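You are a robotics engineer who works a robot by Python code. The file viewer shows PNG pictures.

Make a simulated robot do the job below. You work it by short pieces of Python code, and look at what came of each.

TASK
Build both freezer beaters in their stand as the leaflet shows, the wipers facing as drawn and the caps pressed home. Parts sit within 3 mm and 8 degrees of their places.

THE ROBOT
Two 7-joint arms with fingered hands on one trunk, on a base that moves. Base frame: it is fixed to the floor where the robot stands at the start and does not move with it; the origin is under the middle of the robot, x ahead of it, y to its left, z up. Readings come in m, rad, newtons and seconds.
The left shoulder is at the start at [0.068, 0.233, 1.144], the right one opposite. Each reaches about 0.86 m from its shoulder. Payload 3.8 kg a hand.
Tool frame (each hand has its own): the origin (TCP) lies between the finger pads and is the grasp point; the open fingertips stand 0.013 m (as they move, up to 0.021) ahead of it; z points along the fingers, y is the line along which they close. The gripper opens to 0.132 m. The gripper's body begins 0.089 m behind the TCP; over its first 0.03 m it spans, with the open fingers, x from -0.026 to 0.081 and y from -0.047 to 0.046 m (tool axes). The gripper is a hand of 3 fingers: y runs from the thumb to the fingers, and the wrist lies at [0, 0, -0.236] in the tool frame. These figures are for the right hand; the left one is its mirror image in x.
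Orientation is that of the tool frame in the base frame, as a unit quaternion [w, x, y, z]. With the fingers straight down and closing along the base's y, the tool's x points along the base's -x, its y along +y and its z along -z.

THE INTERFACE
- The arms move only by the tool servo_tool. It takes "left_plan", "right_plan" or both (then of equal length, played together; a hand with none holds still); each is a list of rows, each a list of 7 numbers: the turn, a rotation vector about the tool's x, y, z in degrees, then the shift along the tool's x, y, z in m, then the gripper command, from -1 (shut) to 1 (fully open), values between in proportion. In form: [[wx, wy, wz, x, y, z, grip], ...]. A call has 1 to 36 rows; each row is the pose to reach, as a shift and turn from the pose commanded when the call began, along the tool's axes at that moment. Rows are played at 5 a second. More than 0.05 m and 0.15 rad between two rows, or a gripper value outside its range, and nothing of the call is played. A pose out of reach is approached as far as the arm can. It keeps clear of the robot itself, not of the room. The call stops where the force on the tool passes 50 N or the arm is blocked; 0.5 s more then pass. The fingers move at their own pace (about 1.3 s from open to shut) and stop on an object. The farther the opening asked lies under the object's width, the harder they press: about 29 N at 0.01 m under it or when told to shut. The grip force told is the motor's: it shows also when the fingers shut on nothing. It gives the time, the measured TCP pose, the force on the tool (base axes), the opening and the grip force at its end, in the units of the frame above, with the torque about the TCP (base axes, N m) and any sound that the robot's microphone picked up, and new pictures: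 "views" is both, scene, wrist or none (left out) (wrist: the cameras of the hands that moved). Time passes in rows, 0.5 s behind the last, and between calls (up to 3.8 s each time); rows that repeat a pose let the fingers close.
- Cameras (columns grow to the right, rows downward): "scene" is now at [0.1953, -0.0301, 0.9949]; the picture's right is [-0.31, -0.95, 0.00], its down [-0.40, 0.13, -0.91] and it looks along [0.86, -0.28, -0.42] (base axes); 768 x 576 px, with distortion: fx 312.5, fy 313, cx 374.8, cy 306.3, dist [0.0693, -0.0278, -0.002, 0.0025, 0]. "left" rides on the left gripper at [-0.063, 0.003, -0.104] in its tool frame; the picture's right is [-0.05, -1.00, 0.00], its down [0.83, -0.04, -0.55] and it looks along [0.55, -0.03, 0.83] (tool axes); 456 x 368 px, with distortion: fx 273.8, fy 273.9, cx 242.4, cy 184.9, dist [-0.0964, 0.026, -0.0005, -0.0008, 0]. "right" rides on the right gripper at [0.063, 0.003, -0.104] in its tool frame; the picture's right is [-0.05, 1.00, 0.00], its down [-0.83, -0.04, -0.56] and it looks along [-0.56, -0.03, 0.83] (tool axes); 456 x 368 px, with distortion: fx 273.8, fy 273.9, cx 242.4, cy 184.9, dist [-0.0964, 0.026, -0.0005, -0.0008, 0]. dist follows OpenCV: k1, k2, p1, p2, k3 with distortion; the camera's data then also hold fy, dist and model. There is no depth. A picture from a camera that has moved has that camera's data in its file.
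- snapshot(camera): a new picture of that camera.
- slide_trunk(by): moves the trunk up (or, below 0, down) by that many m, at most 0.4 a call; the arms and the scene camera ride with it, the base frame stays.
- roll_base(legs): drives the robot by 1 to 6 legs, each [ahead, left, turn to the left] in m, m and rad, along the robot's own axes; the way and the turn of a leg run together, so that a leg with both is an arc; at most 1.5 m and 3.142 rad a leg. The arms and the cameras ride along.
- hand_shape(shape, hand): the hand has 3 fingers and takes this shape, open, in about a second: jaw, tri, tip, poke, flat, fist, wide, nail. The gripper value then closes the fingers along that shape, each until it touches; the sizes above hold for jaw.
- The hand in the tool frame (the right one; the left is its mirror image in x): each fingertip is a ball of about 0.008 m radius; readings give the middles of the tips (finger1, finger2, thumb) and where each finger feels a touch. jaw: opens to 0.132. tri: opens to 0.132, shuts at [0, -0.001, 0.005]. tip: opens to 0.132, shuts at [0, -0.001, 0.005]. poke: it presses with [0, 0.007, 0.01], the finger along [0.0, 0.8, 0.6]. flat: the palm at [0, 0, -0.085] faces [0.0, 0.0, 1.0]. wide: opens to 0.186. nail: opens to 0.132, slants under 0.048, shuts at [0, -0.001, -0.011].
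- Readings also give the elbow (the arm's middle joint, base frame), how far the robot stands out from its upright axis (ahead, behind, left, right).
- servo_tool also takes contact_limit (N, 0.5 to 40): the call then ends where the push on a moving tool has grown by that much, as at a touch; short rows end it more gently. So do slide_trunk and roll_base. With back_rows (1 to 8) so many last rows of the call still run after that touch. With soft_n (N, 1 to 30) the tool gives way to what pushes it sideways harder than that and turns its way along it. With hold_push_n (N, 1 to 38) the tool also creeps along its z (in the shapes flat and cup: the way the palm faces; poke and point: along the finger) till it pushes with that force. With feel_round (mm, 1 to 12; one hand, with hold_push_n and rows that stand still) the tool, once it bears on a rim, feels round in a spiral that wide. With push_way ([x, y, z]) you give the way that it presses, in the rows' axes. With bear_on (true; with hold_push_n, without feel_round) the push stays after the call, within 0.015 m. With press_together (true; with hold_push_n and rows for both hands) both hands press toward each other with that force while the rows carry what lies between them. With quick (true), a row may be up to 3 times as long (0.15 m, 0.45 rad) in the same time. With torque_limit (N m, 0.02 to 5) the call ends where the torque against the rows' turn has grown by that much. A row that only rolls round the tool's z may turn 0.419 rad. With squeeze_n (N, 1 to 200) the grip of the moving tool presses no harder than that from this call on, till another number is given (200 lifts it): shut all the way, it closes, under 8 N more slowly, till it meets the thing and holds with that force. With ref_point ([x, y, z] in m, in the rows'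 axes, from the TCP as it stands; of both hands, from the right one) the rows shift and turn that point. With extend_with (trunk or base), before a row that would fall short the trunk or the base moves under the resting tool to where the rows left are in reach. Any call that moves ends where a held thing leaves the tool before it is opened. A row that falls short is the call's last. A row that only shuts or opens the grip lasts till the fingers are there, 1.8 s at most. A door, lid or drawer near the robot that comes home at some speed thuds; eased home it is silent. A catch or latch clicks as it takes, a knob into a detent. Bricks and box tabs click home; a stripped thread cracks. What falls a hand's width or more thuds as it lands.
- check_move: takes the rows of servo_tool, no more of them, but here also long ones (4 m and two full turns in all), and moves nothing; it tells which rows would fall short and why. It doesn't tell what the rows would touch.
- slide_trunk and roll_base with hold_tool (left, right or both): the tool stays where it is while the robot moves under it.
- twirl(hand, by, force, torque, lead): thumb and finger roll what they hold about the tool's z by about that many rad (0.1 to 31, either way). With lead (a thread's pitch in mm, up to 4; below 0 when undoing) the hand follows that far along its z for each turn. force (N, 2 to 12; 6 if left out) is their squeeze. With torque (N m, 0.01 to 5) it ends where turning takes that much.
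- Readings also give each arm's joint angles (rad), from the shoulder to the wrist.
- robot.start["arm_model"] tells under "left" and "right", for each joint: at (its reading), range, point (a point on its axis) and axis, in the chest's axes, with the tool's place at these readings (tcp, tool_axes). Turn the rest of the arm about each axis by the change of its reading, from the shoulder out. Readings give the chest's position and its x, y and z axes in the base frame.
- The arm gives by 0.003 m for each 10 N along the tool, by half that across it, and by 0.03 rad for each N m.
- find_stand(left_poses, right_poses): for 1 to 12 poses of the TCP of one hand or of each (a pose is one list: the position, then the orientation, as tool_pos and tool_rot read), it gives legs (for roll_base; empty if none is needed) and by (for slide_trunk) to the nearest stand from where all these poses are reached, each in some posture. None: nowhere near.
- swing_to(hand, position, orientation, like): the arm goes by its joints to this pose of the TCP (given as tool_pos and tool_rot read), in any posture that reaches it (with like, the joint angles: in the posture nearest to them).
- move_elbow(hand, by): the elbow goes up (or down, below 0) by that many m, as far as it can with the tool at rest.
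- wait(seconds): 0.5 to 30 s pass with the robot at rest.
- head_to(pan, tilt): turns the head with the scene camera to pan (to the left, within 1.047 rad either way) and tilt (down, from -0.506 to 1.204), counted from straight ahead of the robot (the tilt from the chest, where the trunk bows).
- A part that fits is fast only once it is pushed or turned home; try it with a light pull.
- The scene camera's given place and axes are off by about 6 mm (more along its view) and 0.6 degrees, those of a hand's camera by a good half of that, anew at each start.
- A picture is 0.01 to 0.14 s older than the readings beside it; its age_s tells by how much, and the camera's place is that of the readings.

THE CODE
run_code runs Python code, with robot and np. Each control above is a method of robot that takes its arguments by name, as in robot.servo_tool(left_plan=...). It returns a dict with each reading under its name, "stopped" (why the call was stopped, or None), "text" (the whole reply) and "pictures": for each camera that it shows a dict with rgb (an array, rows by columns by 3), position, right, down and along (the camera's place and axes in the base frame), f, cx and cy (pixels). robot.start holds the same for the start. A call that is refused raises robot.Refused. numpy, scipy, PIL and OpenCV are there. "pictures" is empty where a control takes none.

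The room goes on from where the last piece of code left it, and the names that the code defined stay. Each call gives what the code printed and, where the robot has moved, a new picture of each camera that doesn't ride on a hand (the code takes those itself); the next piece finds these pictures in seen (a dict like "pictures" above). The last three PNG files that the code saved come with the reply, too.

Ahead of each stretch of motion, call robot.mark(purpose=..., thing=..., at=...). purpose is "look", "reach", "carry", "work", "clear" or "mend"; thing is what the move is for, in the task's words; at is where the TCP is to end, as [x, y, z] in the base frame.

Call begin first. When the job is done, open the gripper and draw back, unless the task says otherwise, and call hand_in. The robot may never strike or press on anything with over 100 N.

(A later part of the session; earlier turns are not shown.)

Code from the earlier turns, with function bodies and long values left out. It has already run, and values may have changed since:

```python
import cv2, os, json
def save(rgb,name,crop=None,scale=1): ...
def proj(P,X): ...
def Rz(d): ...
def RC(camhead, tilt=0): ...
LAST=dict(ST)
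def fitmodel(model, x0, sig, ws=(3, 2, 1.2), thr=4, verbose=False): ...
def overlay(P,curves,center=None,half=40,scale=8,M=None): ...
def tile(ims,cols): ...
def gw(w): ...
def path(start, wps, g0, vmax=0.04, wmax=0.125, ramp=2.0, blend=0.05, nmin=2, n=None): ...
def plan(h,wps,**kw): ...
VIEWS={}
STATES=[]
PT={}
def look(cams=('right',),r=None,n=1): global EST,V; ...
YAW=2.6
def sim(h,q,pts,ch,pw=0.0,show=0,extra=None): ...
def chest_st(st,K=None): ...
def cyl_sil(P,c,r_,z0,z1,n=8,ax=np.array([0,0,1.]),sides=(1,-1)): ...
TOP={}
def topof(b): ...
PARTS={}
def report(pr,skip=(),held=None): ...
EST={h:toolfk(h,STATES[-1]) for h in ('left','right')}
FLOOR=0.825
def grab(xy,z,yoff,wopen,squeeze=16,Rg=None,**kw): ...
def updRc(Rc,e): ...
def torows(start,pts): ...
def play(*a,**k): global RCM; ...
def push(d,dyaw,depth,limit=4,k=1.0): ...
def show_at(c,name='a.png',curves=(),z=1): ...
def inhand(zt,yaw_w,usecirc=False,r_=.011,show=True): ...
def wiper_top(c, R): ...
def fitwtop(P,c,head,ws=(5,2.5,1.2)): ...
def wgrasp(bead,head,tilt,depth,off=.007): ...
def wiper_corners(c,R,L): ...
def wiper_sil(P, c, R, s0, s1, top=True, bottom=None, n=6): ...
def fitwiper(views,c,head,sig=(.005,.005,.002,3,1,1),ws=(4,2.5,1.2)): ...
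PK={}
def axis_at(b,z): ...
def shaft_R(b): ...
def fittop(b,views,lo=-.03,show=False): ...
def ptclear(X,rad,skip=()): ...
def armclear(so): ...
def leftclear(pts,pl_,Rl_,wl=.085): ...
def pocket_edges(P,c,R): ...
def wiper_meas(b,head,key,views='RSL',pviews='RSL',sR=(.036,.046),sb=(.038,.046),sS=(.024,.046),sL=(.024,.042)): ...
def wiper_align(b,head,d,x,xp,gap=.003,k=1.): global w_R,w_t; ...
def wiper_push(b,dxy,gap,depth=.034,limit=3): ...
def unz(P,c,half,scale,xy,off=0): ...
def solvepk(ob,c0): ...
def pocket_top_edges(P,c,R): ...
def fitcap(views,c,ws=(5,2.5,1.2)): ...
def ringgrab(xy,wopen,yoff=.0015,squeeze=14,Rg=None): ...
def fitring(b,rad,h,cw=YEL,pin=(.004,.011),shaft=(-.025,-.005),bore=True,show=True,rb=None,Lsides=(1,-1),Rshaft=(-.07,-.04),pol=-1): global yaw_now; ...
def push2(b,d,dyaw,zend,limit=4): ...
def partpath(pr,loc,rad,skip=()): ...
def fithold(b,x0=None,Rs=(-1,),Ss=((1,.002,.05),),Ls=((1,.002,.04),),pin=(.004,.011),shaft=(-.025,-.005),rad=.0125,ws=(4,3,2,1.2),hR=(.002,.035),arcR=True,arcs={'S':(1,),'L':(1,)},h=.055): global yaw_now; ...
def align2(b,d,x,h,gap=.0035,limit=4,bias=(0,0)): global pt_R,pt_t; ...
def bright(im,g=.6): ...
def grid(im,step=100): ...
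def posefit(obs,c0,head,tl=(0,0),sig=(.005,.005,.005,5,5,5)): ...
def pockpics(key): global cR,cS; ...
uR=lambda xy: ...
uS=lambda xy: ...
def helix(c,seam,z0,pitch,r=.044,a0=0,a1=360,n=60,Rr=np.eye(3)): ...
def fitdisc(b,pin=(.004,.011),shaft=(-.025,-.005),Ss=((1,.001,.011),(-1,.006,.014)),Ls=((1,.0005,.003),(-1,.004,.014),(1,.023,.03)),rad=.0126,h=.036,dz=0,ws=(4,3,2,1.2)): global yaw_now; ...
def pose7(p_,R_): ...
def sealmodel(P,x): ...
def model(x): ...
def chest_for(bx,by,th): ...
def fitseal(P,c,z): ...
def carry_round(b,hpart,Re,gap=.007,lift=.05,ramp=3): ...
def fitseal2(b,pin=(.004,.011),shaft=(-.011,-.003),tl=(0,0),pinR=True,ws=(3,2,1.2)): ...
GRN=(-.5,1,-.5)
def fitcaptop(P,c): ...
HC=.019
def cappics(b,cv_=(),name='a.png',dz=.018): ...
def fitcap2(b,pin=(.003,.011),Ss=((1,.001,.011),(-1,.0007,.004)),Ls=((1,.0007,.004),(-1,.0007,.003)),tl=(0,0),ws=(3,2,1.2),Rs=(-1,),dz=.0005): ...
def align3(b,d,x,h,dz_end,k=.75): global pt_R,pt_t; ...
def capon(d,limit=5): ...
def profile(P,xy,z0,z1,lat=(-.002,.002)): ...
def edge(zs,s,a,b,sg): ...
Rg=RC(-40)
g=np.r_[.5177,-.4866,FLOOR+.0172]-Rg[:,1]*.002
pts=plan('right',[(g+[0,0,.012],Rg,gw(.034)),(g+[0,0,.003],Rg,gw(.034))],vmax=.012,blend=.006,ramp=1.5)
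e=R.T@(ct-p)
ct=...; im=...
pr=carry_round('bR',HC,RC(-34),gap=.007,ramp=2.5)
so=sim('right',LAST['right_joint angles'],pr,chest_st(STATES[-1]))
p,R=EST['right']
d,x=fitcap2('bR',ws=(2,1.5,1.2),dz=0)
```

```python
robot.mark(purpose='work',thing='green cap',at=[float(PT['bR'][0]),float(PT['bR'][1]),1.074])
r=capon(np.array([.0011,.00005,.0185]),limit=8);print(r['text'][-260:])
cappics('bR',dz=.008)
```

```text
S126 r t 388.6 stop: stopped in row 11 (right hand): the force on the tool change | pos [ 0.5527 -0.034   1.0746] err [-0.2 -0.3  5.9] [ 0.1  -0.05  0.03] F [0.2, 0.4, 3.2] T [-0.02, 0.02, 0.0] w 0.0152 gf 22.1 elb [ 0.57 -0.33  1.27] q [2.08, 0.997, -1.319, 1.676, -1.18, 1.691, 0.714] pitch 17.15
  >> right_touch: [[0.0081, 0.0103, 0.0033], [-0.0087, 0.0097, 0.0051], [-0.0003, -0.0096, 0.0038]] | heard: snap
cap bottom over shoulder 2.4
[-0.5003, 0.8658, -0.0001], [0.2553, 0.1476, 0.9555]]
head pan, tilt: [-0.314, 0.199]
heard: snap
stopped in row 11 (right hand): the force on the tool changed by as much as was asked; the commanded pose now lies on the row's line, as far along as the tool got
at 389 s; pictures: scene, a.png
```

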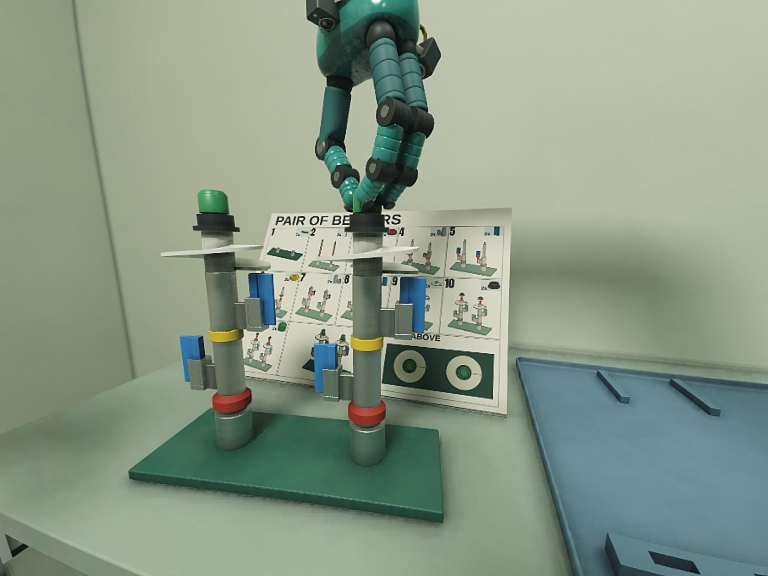

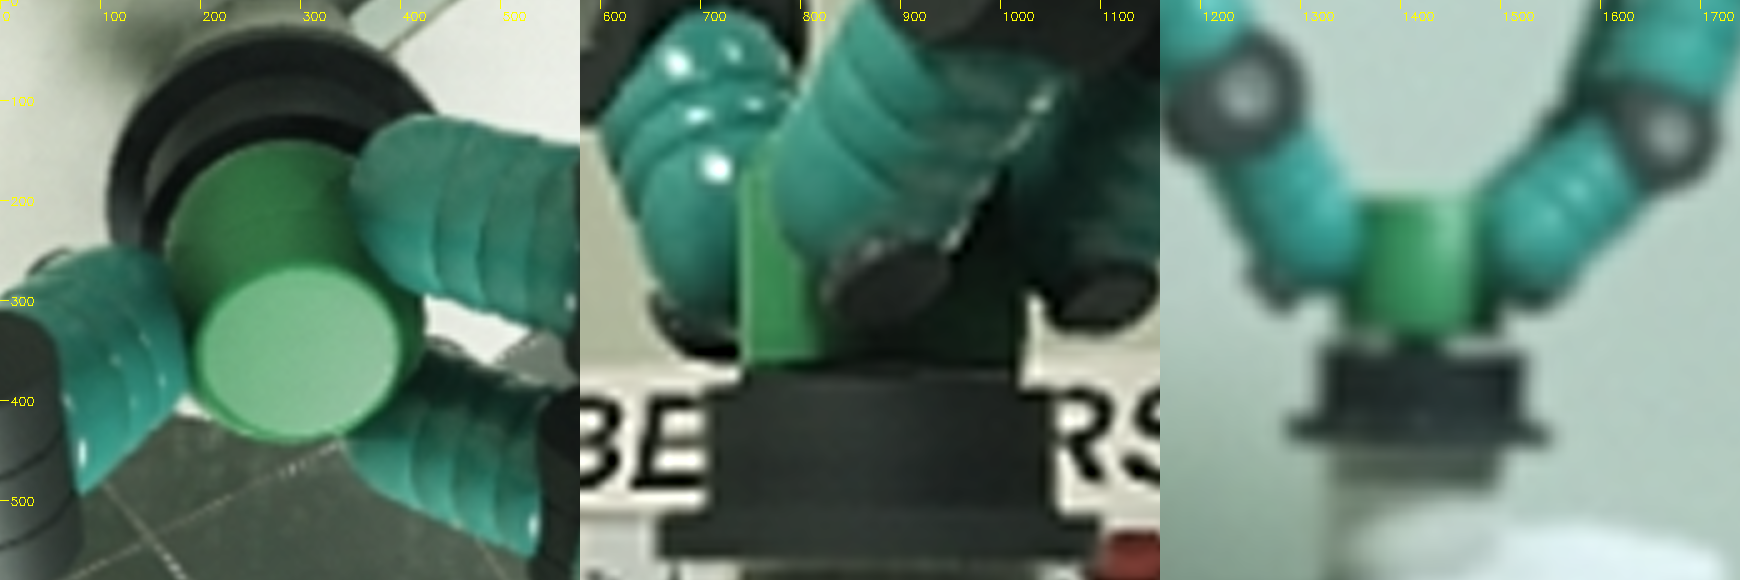

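```python
p,R=EST['right']
PARTS['gR']=(topof('bR')[:2],.012,1.078,1.057)
pre=[(p,R,gw(.038))]*2
pe=np.array([.52,-.22,1.115])
pr=pre+path((p,R),[(np.r_[p[:2],1.095],R,None),(np.r_[p[:2],1.122],R,gw(.045)),(pe,RC(-60),1.)],gw(.038),blend=.025,vmax=.04)
report(pr[2:])
robot.mark(purpose='clear',thing='green cap',at=[float(v) for v in pe])
r=play(pr,cams=('right','left'))
save(overlay(V['S'],[],center=proj(V['S'],[.548,.035,.965])[0],half=(175,165),scale=4),'a.png')
save(tile([overlay(V['L'],[],center=proj(V['L'],[.548,.035,.965])[0],half=(100,120),scale=4)[::-1,::-1],cv2.resize(V['R']['rgb'],None,fx=1.9,fy=1.9)],2),'b.png')
```

```text
rows 8 margins [0.82 0.96 1.25 0.34 1.69 0.24 1.9 ] err 0.0 elbow z 1.27 1.29 end [ 2.15  1.6  -1.26  2.17 -1.    1.75  1.1 ]
[('gR', 7, 0), ('sR', 13, 0), ('kR', 16, 0), ('dRh', 31, 0)]
S127 r t 391.9 stop:  | pos [ 0.5213 -0.2216  1.1134] err [ 1.3 -1.6 -1.6] [-0.22  0.01  0.23] F [-0.4, -0.6, 0.2] T [0.02, 0.03, 0.05] w 0.1227 gf 0.0 elb [ 0.51 -0.51  1.29] q [2.129, 1.604, -1.248, 2.171, -1.009, 1.749, 1.098] pitch 17.06
at 392 s; pictures: scene, a.png, b.png
```

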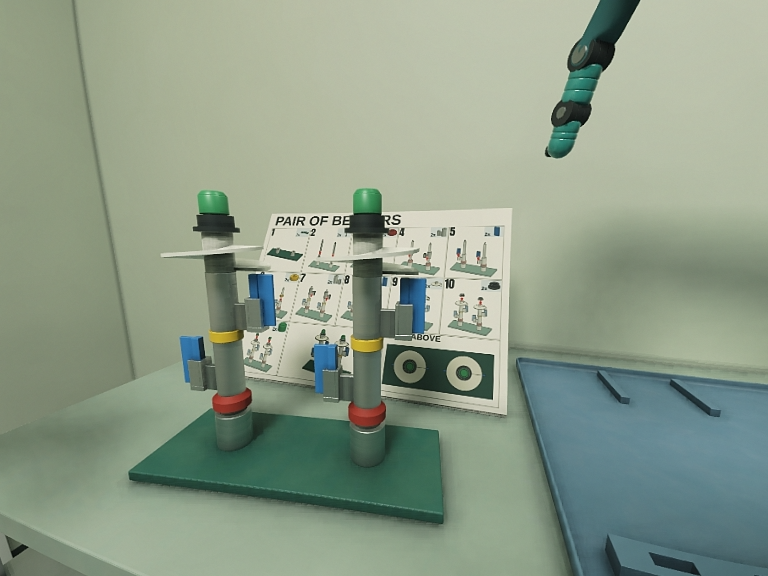

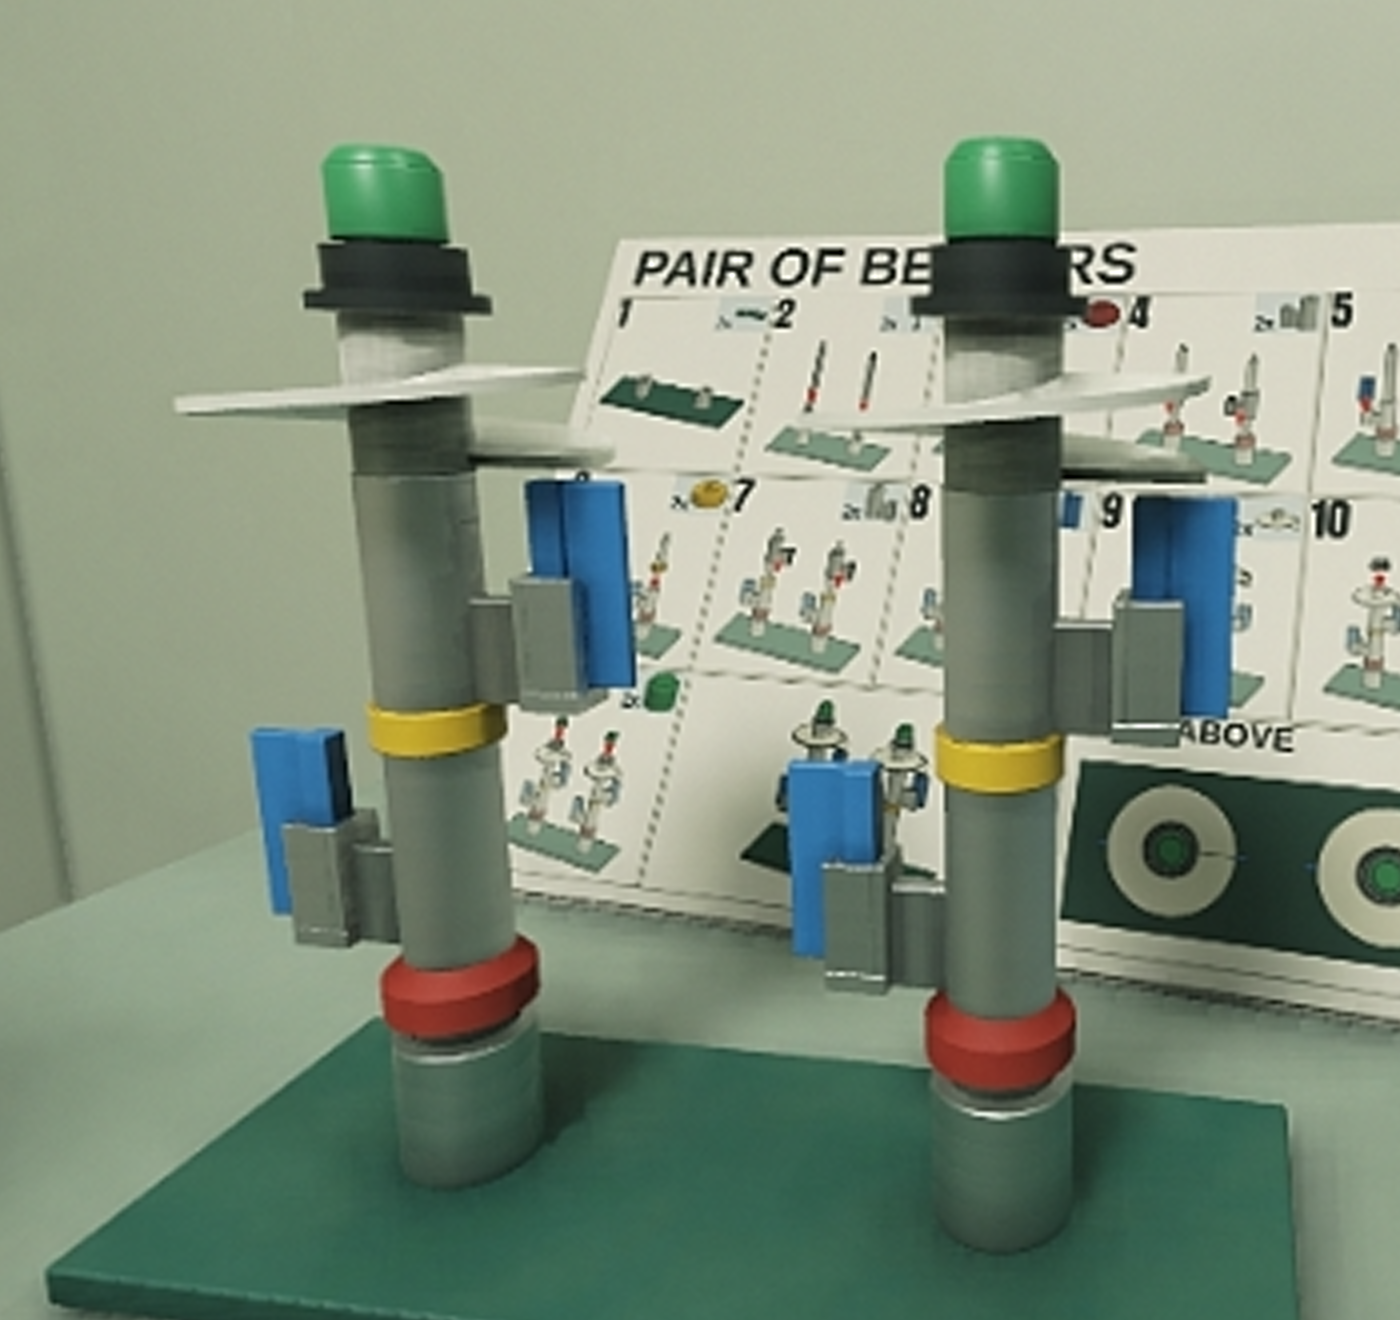

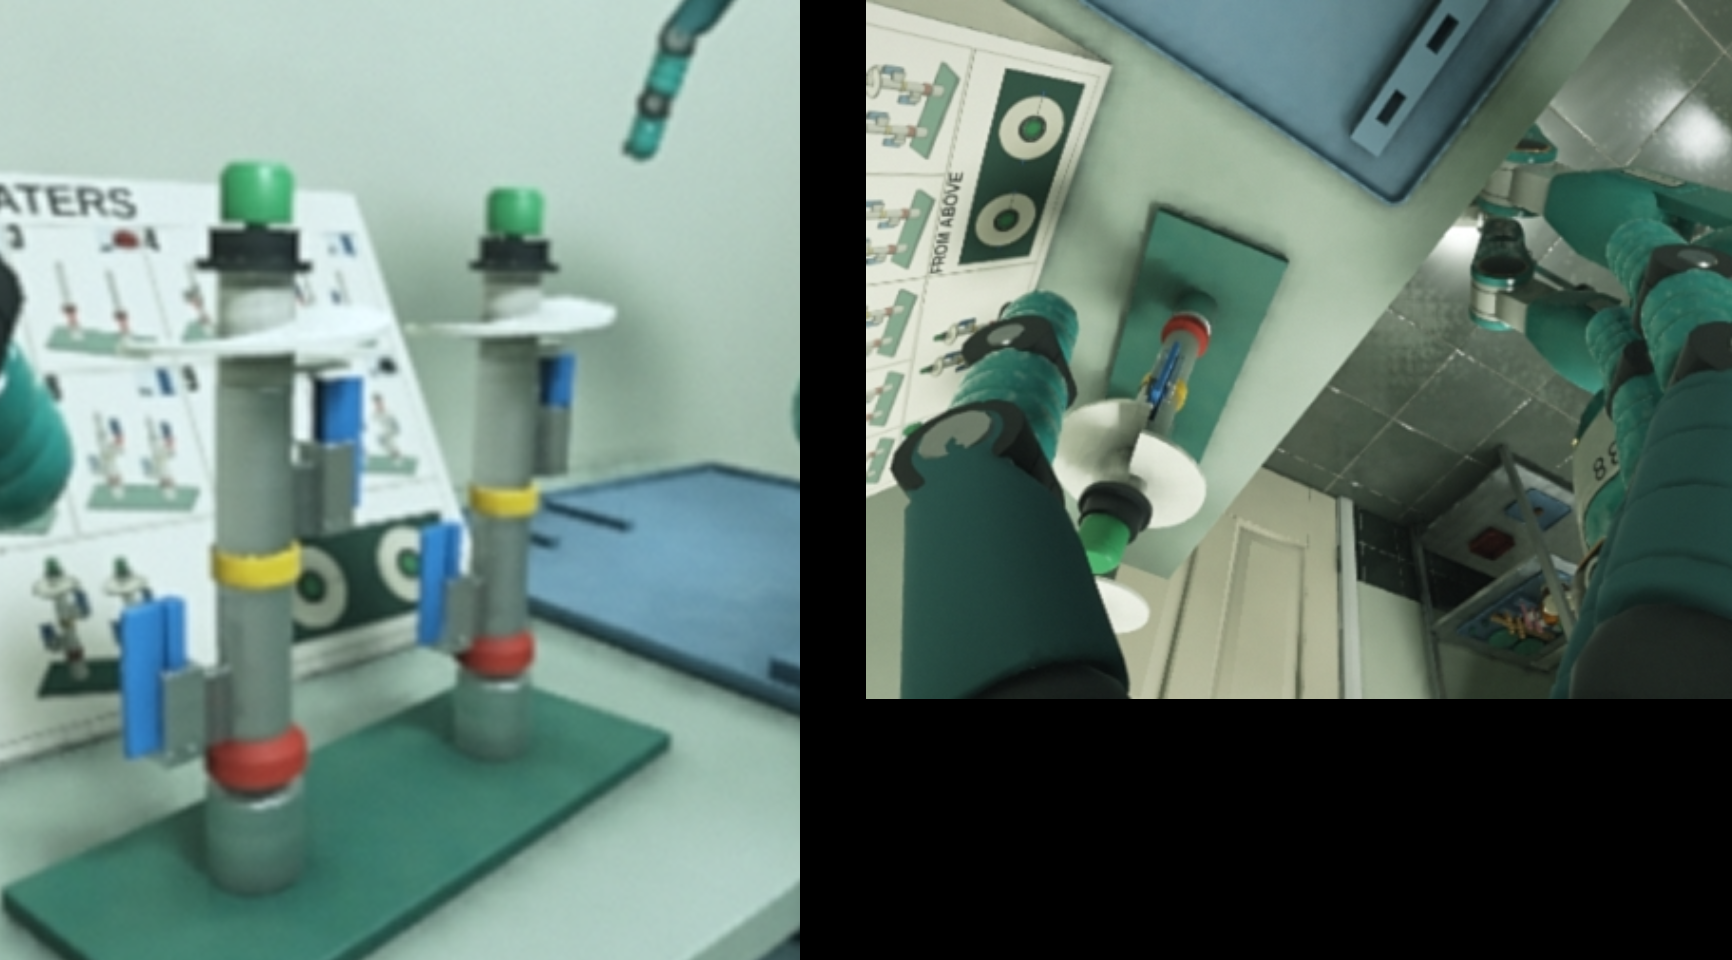

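```python
look(('right','left'))
S,L=V['S'],V['L']
for b in ('bL','bR'):
    def cen(z0,z1,r_,cw,c0):
        def model(x): return [(P,e,-1,cw) for P in (S,L) for e in cyl_sil(P,np.r_[x,0],r_,z0,z1,8)]
        return fitmodel(model,c0,[.005,.005],ws=(4,2,1.2),thr=2)[0]
    cc=cen(1.061,1.072,.0116,GRN,topof(b)[:2]);cr=cen(.870,.876,.0175,(1,-.5,-.5),PT[b][:2])
    zs,o=profile(S,cc,1.03,1.09);gr=o[:,1]-(o[:,0]+o[:,2])/2
    zs2,o2=profile(S,(cc+cr)/2,.93,.97);yl=(o2[:,0]+o2[:,1])/2-o2[:,2]
    print(b,'cap-ring offset mm',np.round((cc-cr)*1e3,1),'cap edges',round(edge(zs,gr,1.055,1.063,1),4),round(edge(zs,gr,1.073,1.084,-1),4),'yellow',round((edge(zs2,yl,.932,.943,1)+edge(zs2,yl,.943,.956,-1))/2,4))
for k,h,z in (('bL',92.6,.941),('bR',92.6,.941),('uL',-87.4,1.006),('uR',-87.4,1.006)):
    xw,iw,ims=fitwiper([(S,.002,.017,True,None)],np.r_[PK[k][:2],z],h,sig=(.001,.005,.003,1,1,.3));print(k,np.round(xw,4),iw)
S0=VIEWS['S0'];save(overlay(S0,[],center=proj(S0,[.68,0,.93])[0],half=(165,120),scale=5),'a.png')
```

```text
bL cap-ring offset mm [1.  0.2] cap edges 1.0606 1.0797 yellow 0.9445
bR cap-ring offset mm [-1.3 -0.6] cap edges 1.0607 1.0799 yellow 0.9433
bL [ 0.5457  0.1387  0.9419 91.2261 -1.2982  0.0256] (0.15, 18, 18)
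bR [ 0.5641  0.0043  0.9364 92.844  -0.2943  0.0057] (0.4, 18, 18)
uL [  0.5486   0.0712   1.0066 -90.0286   0.3261   0.0371] (0.11, 18, 18)
uR [  0.5507  -0.07     1.0066 -90.0709  -0.0202  -0.0266] (0.11, 18, 18)
at 392 s; pictures: a.png
```

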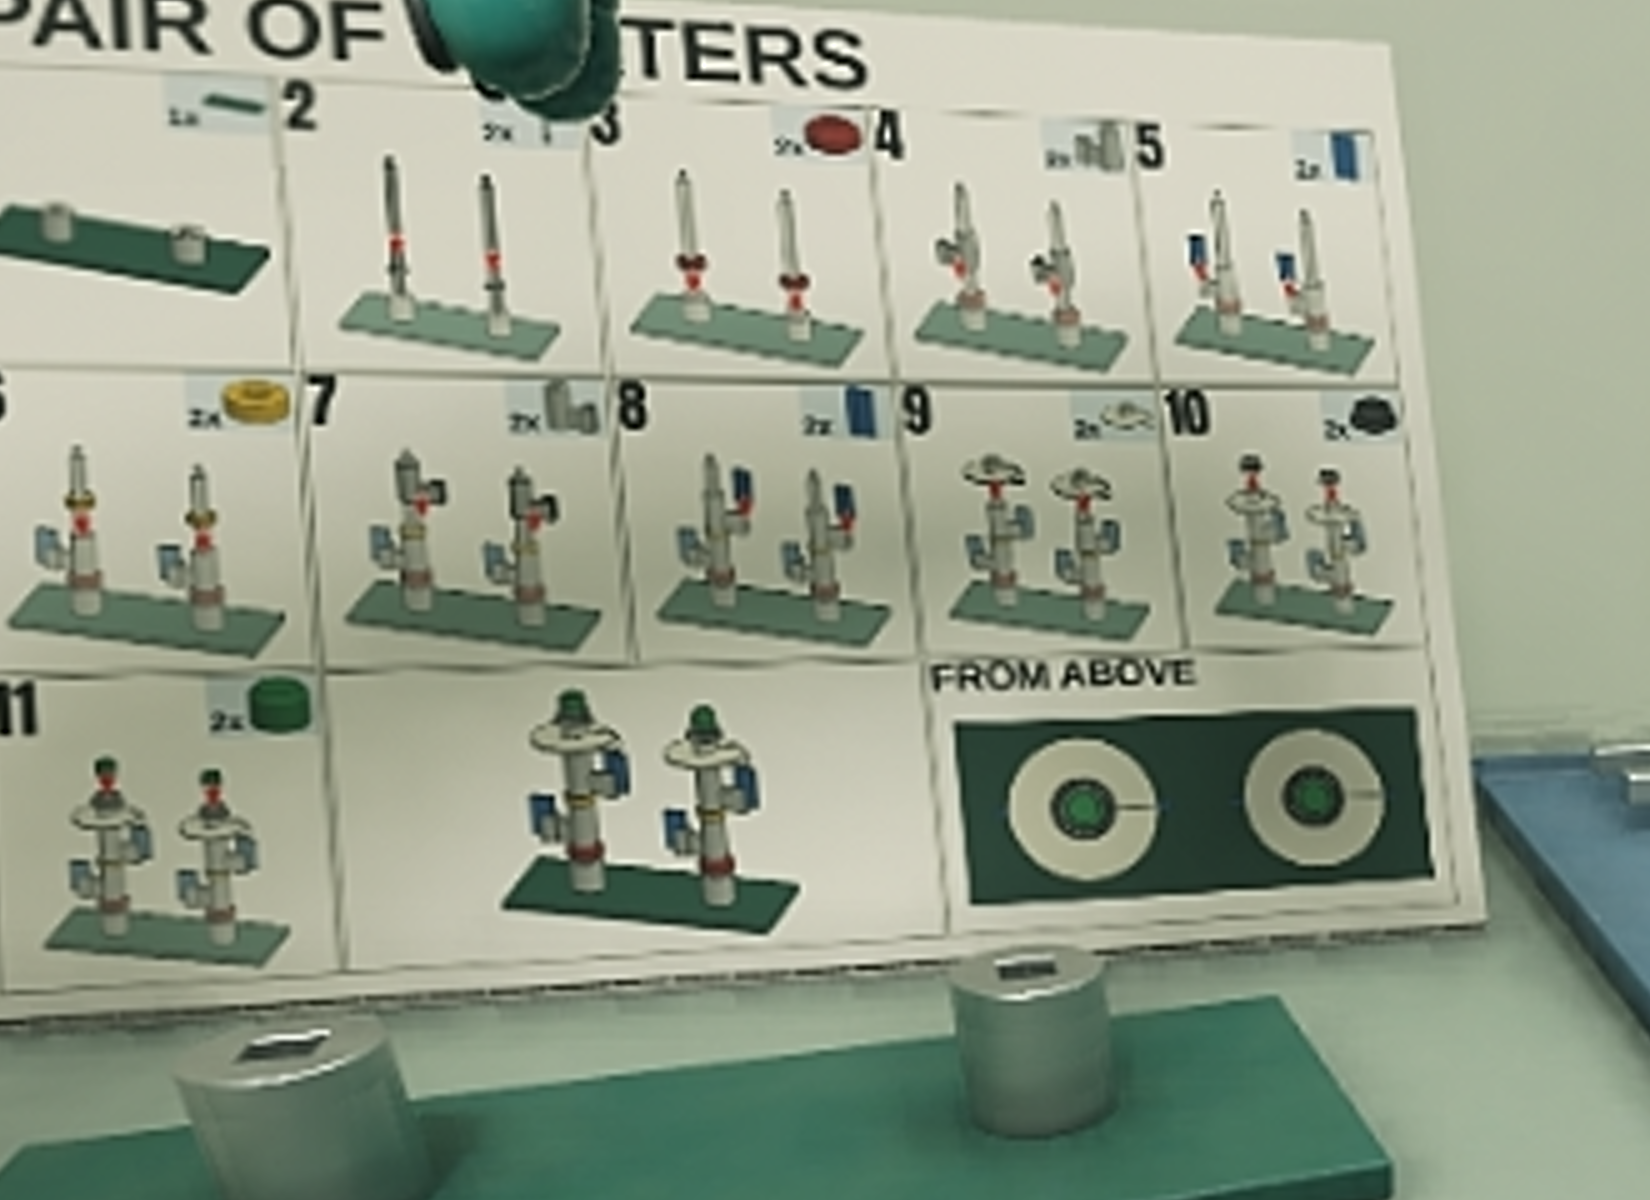

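Request:
hand_in()

```text
Handed in.
```

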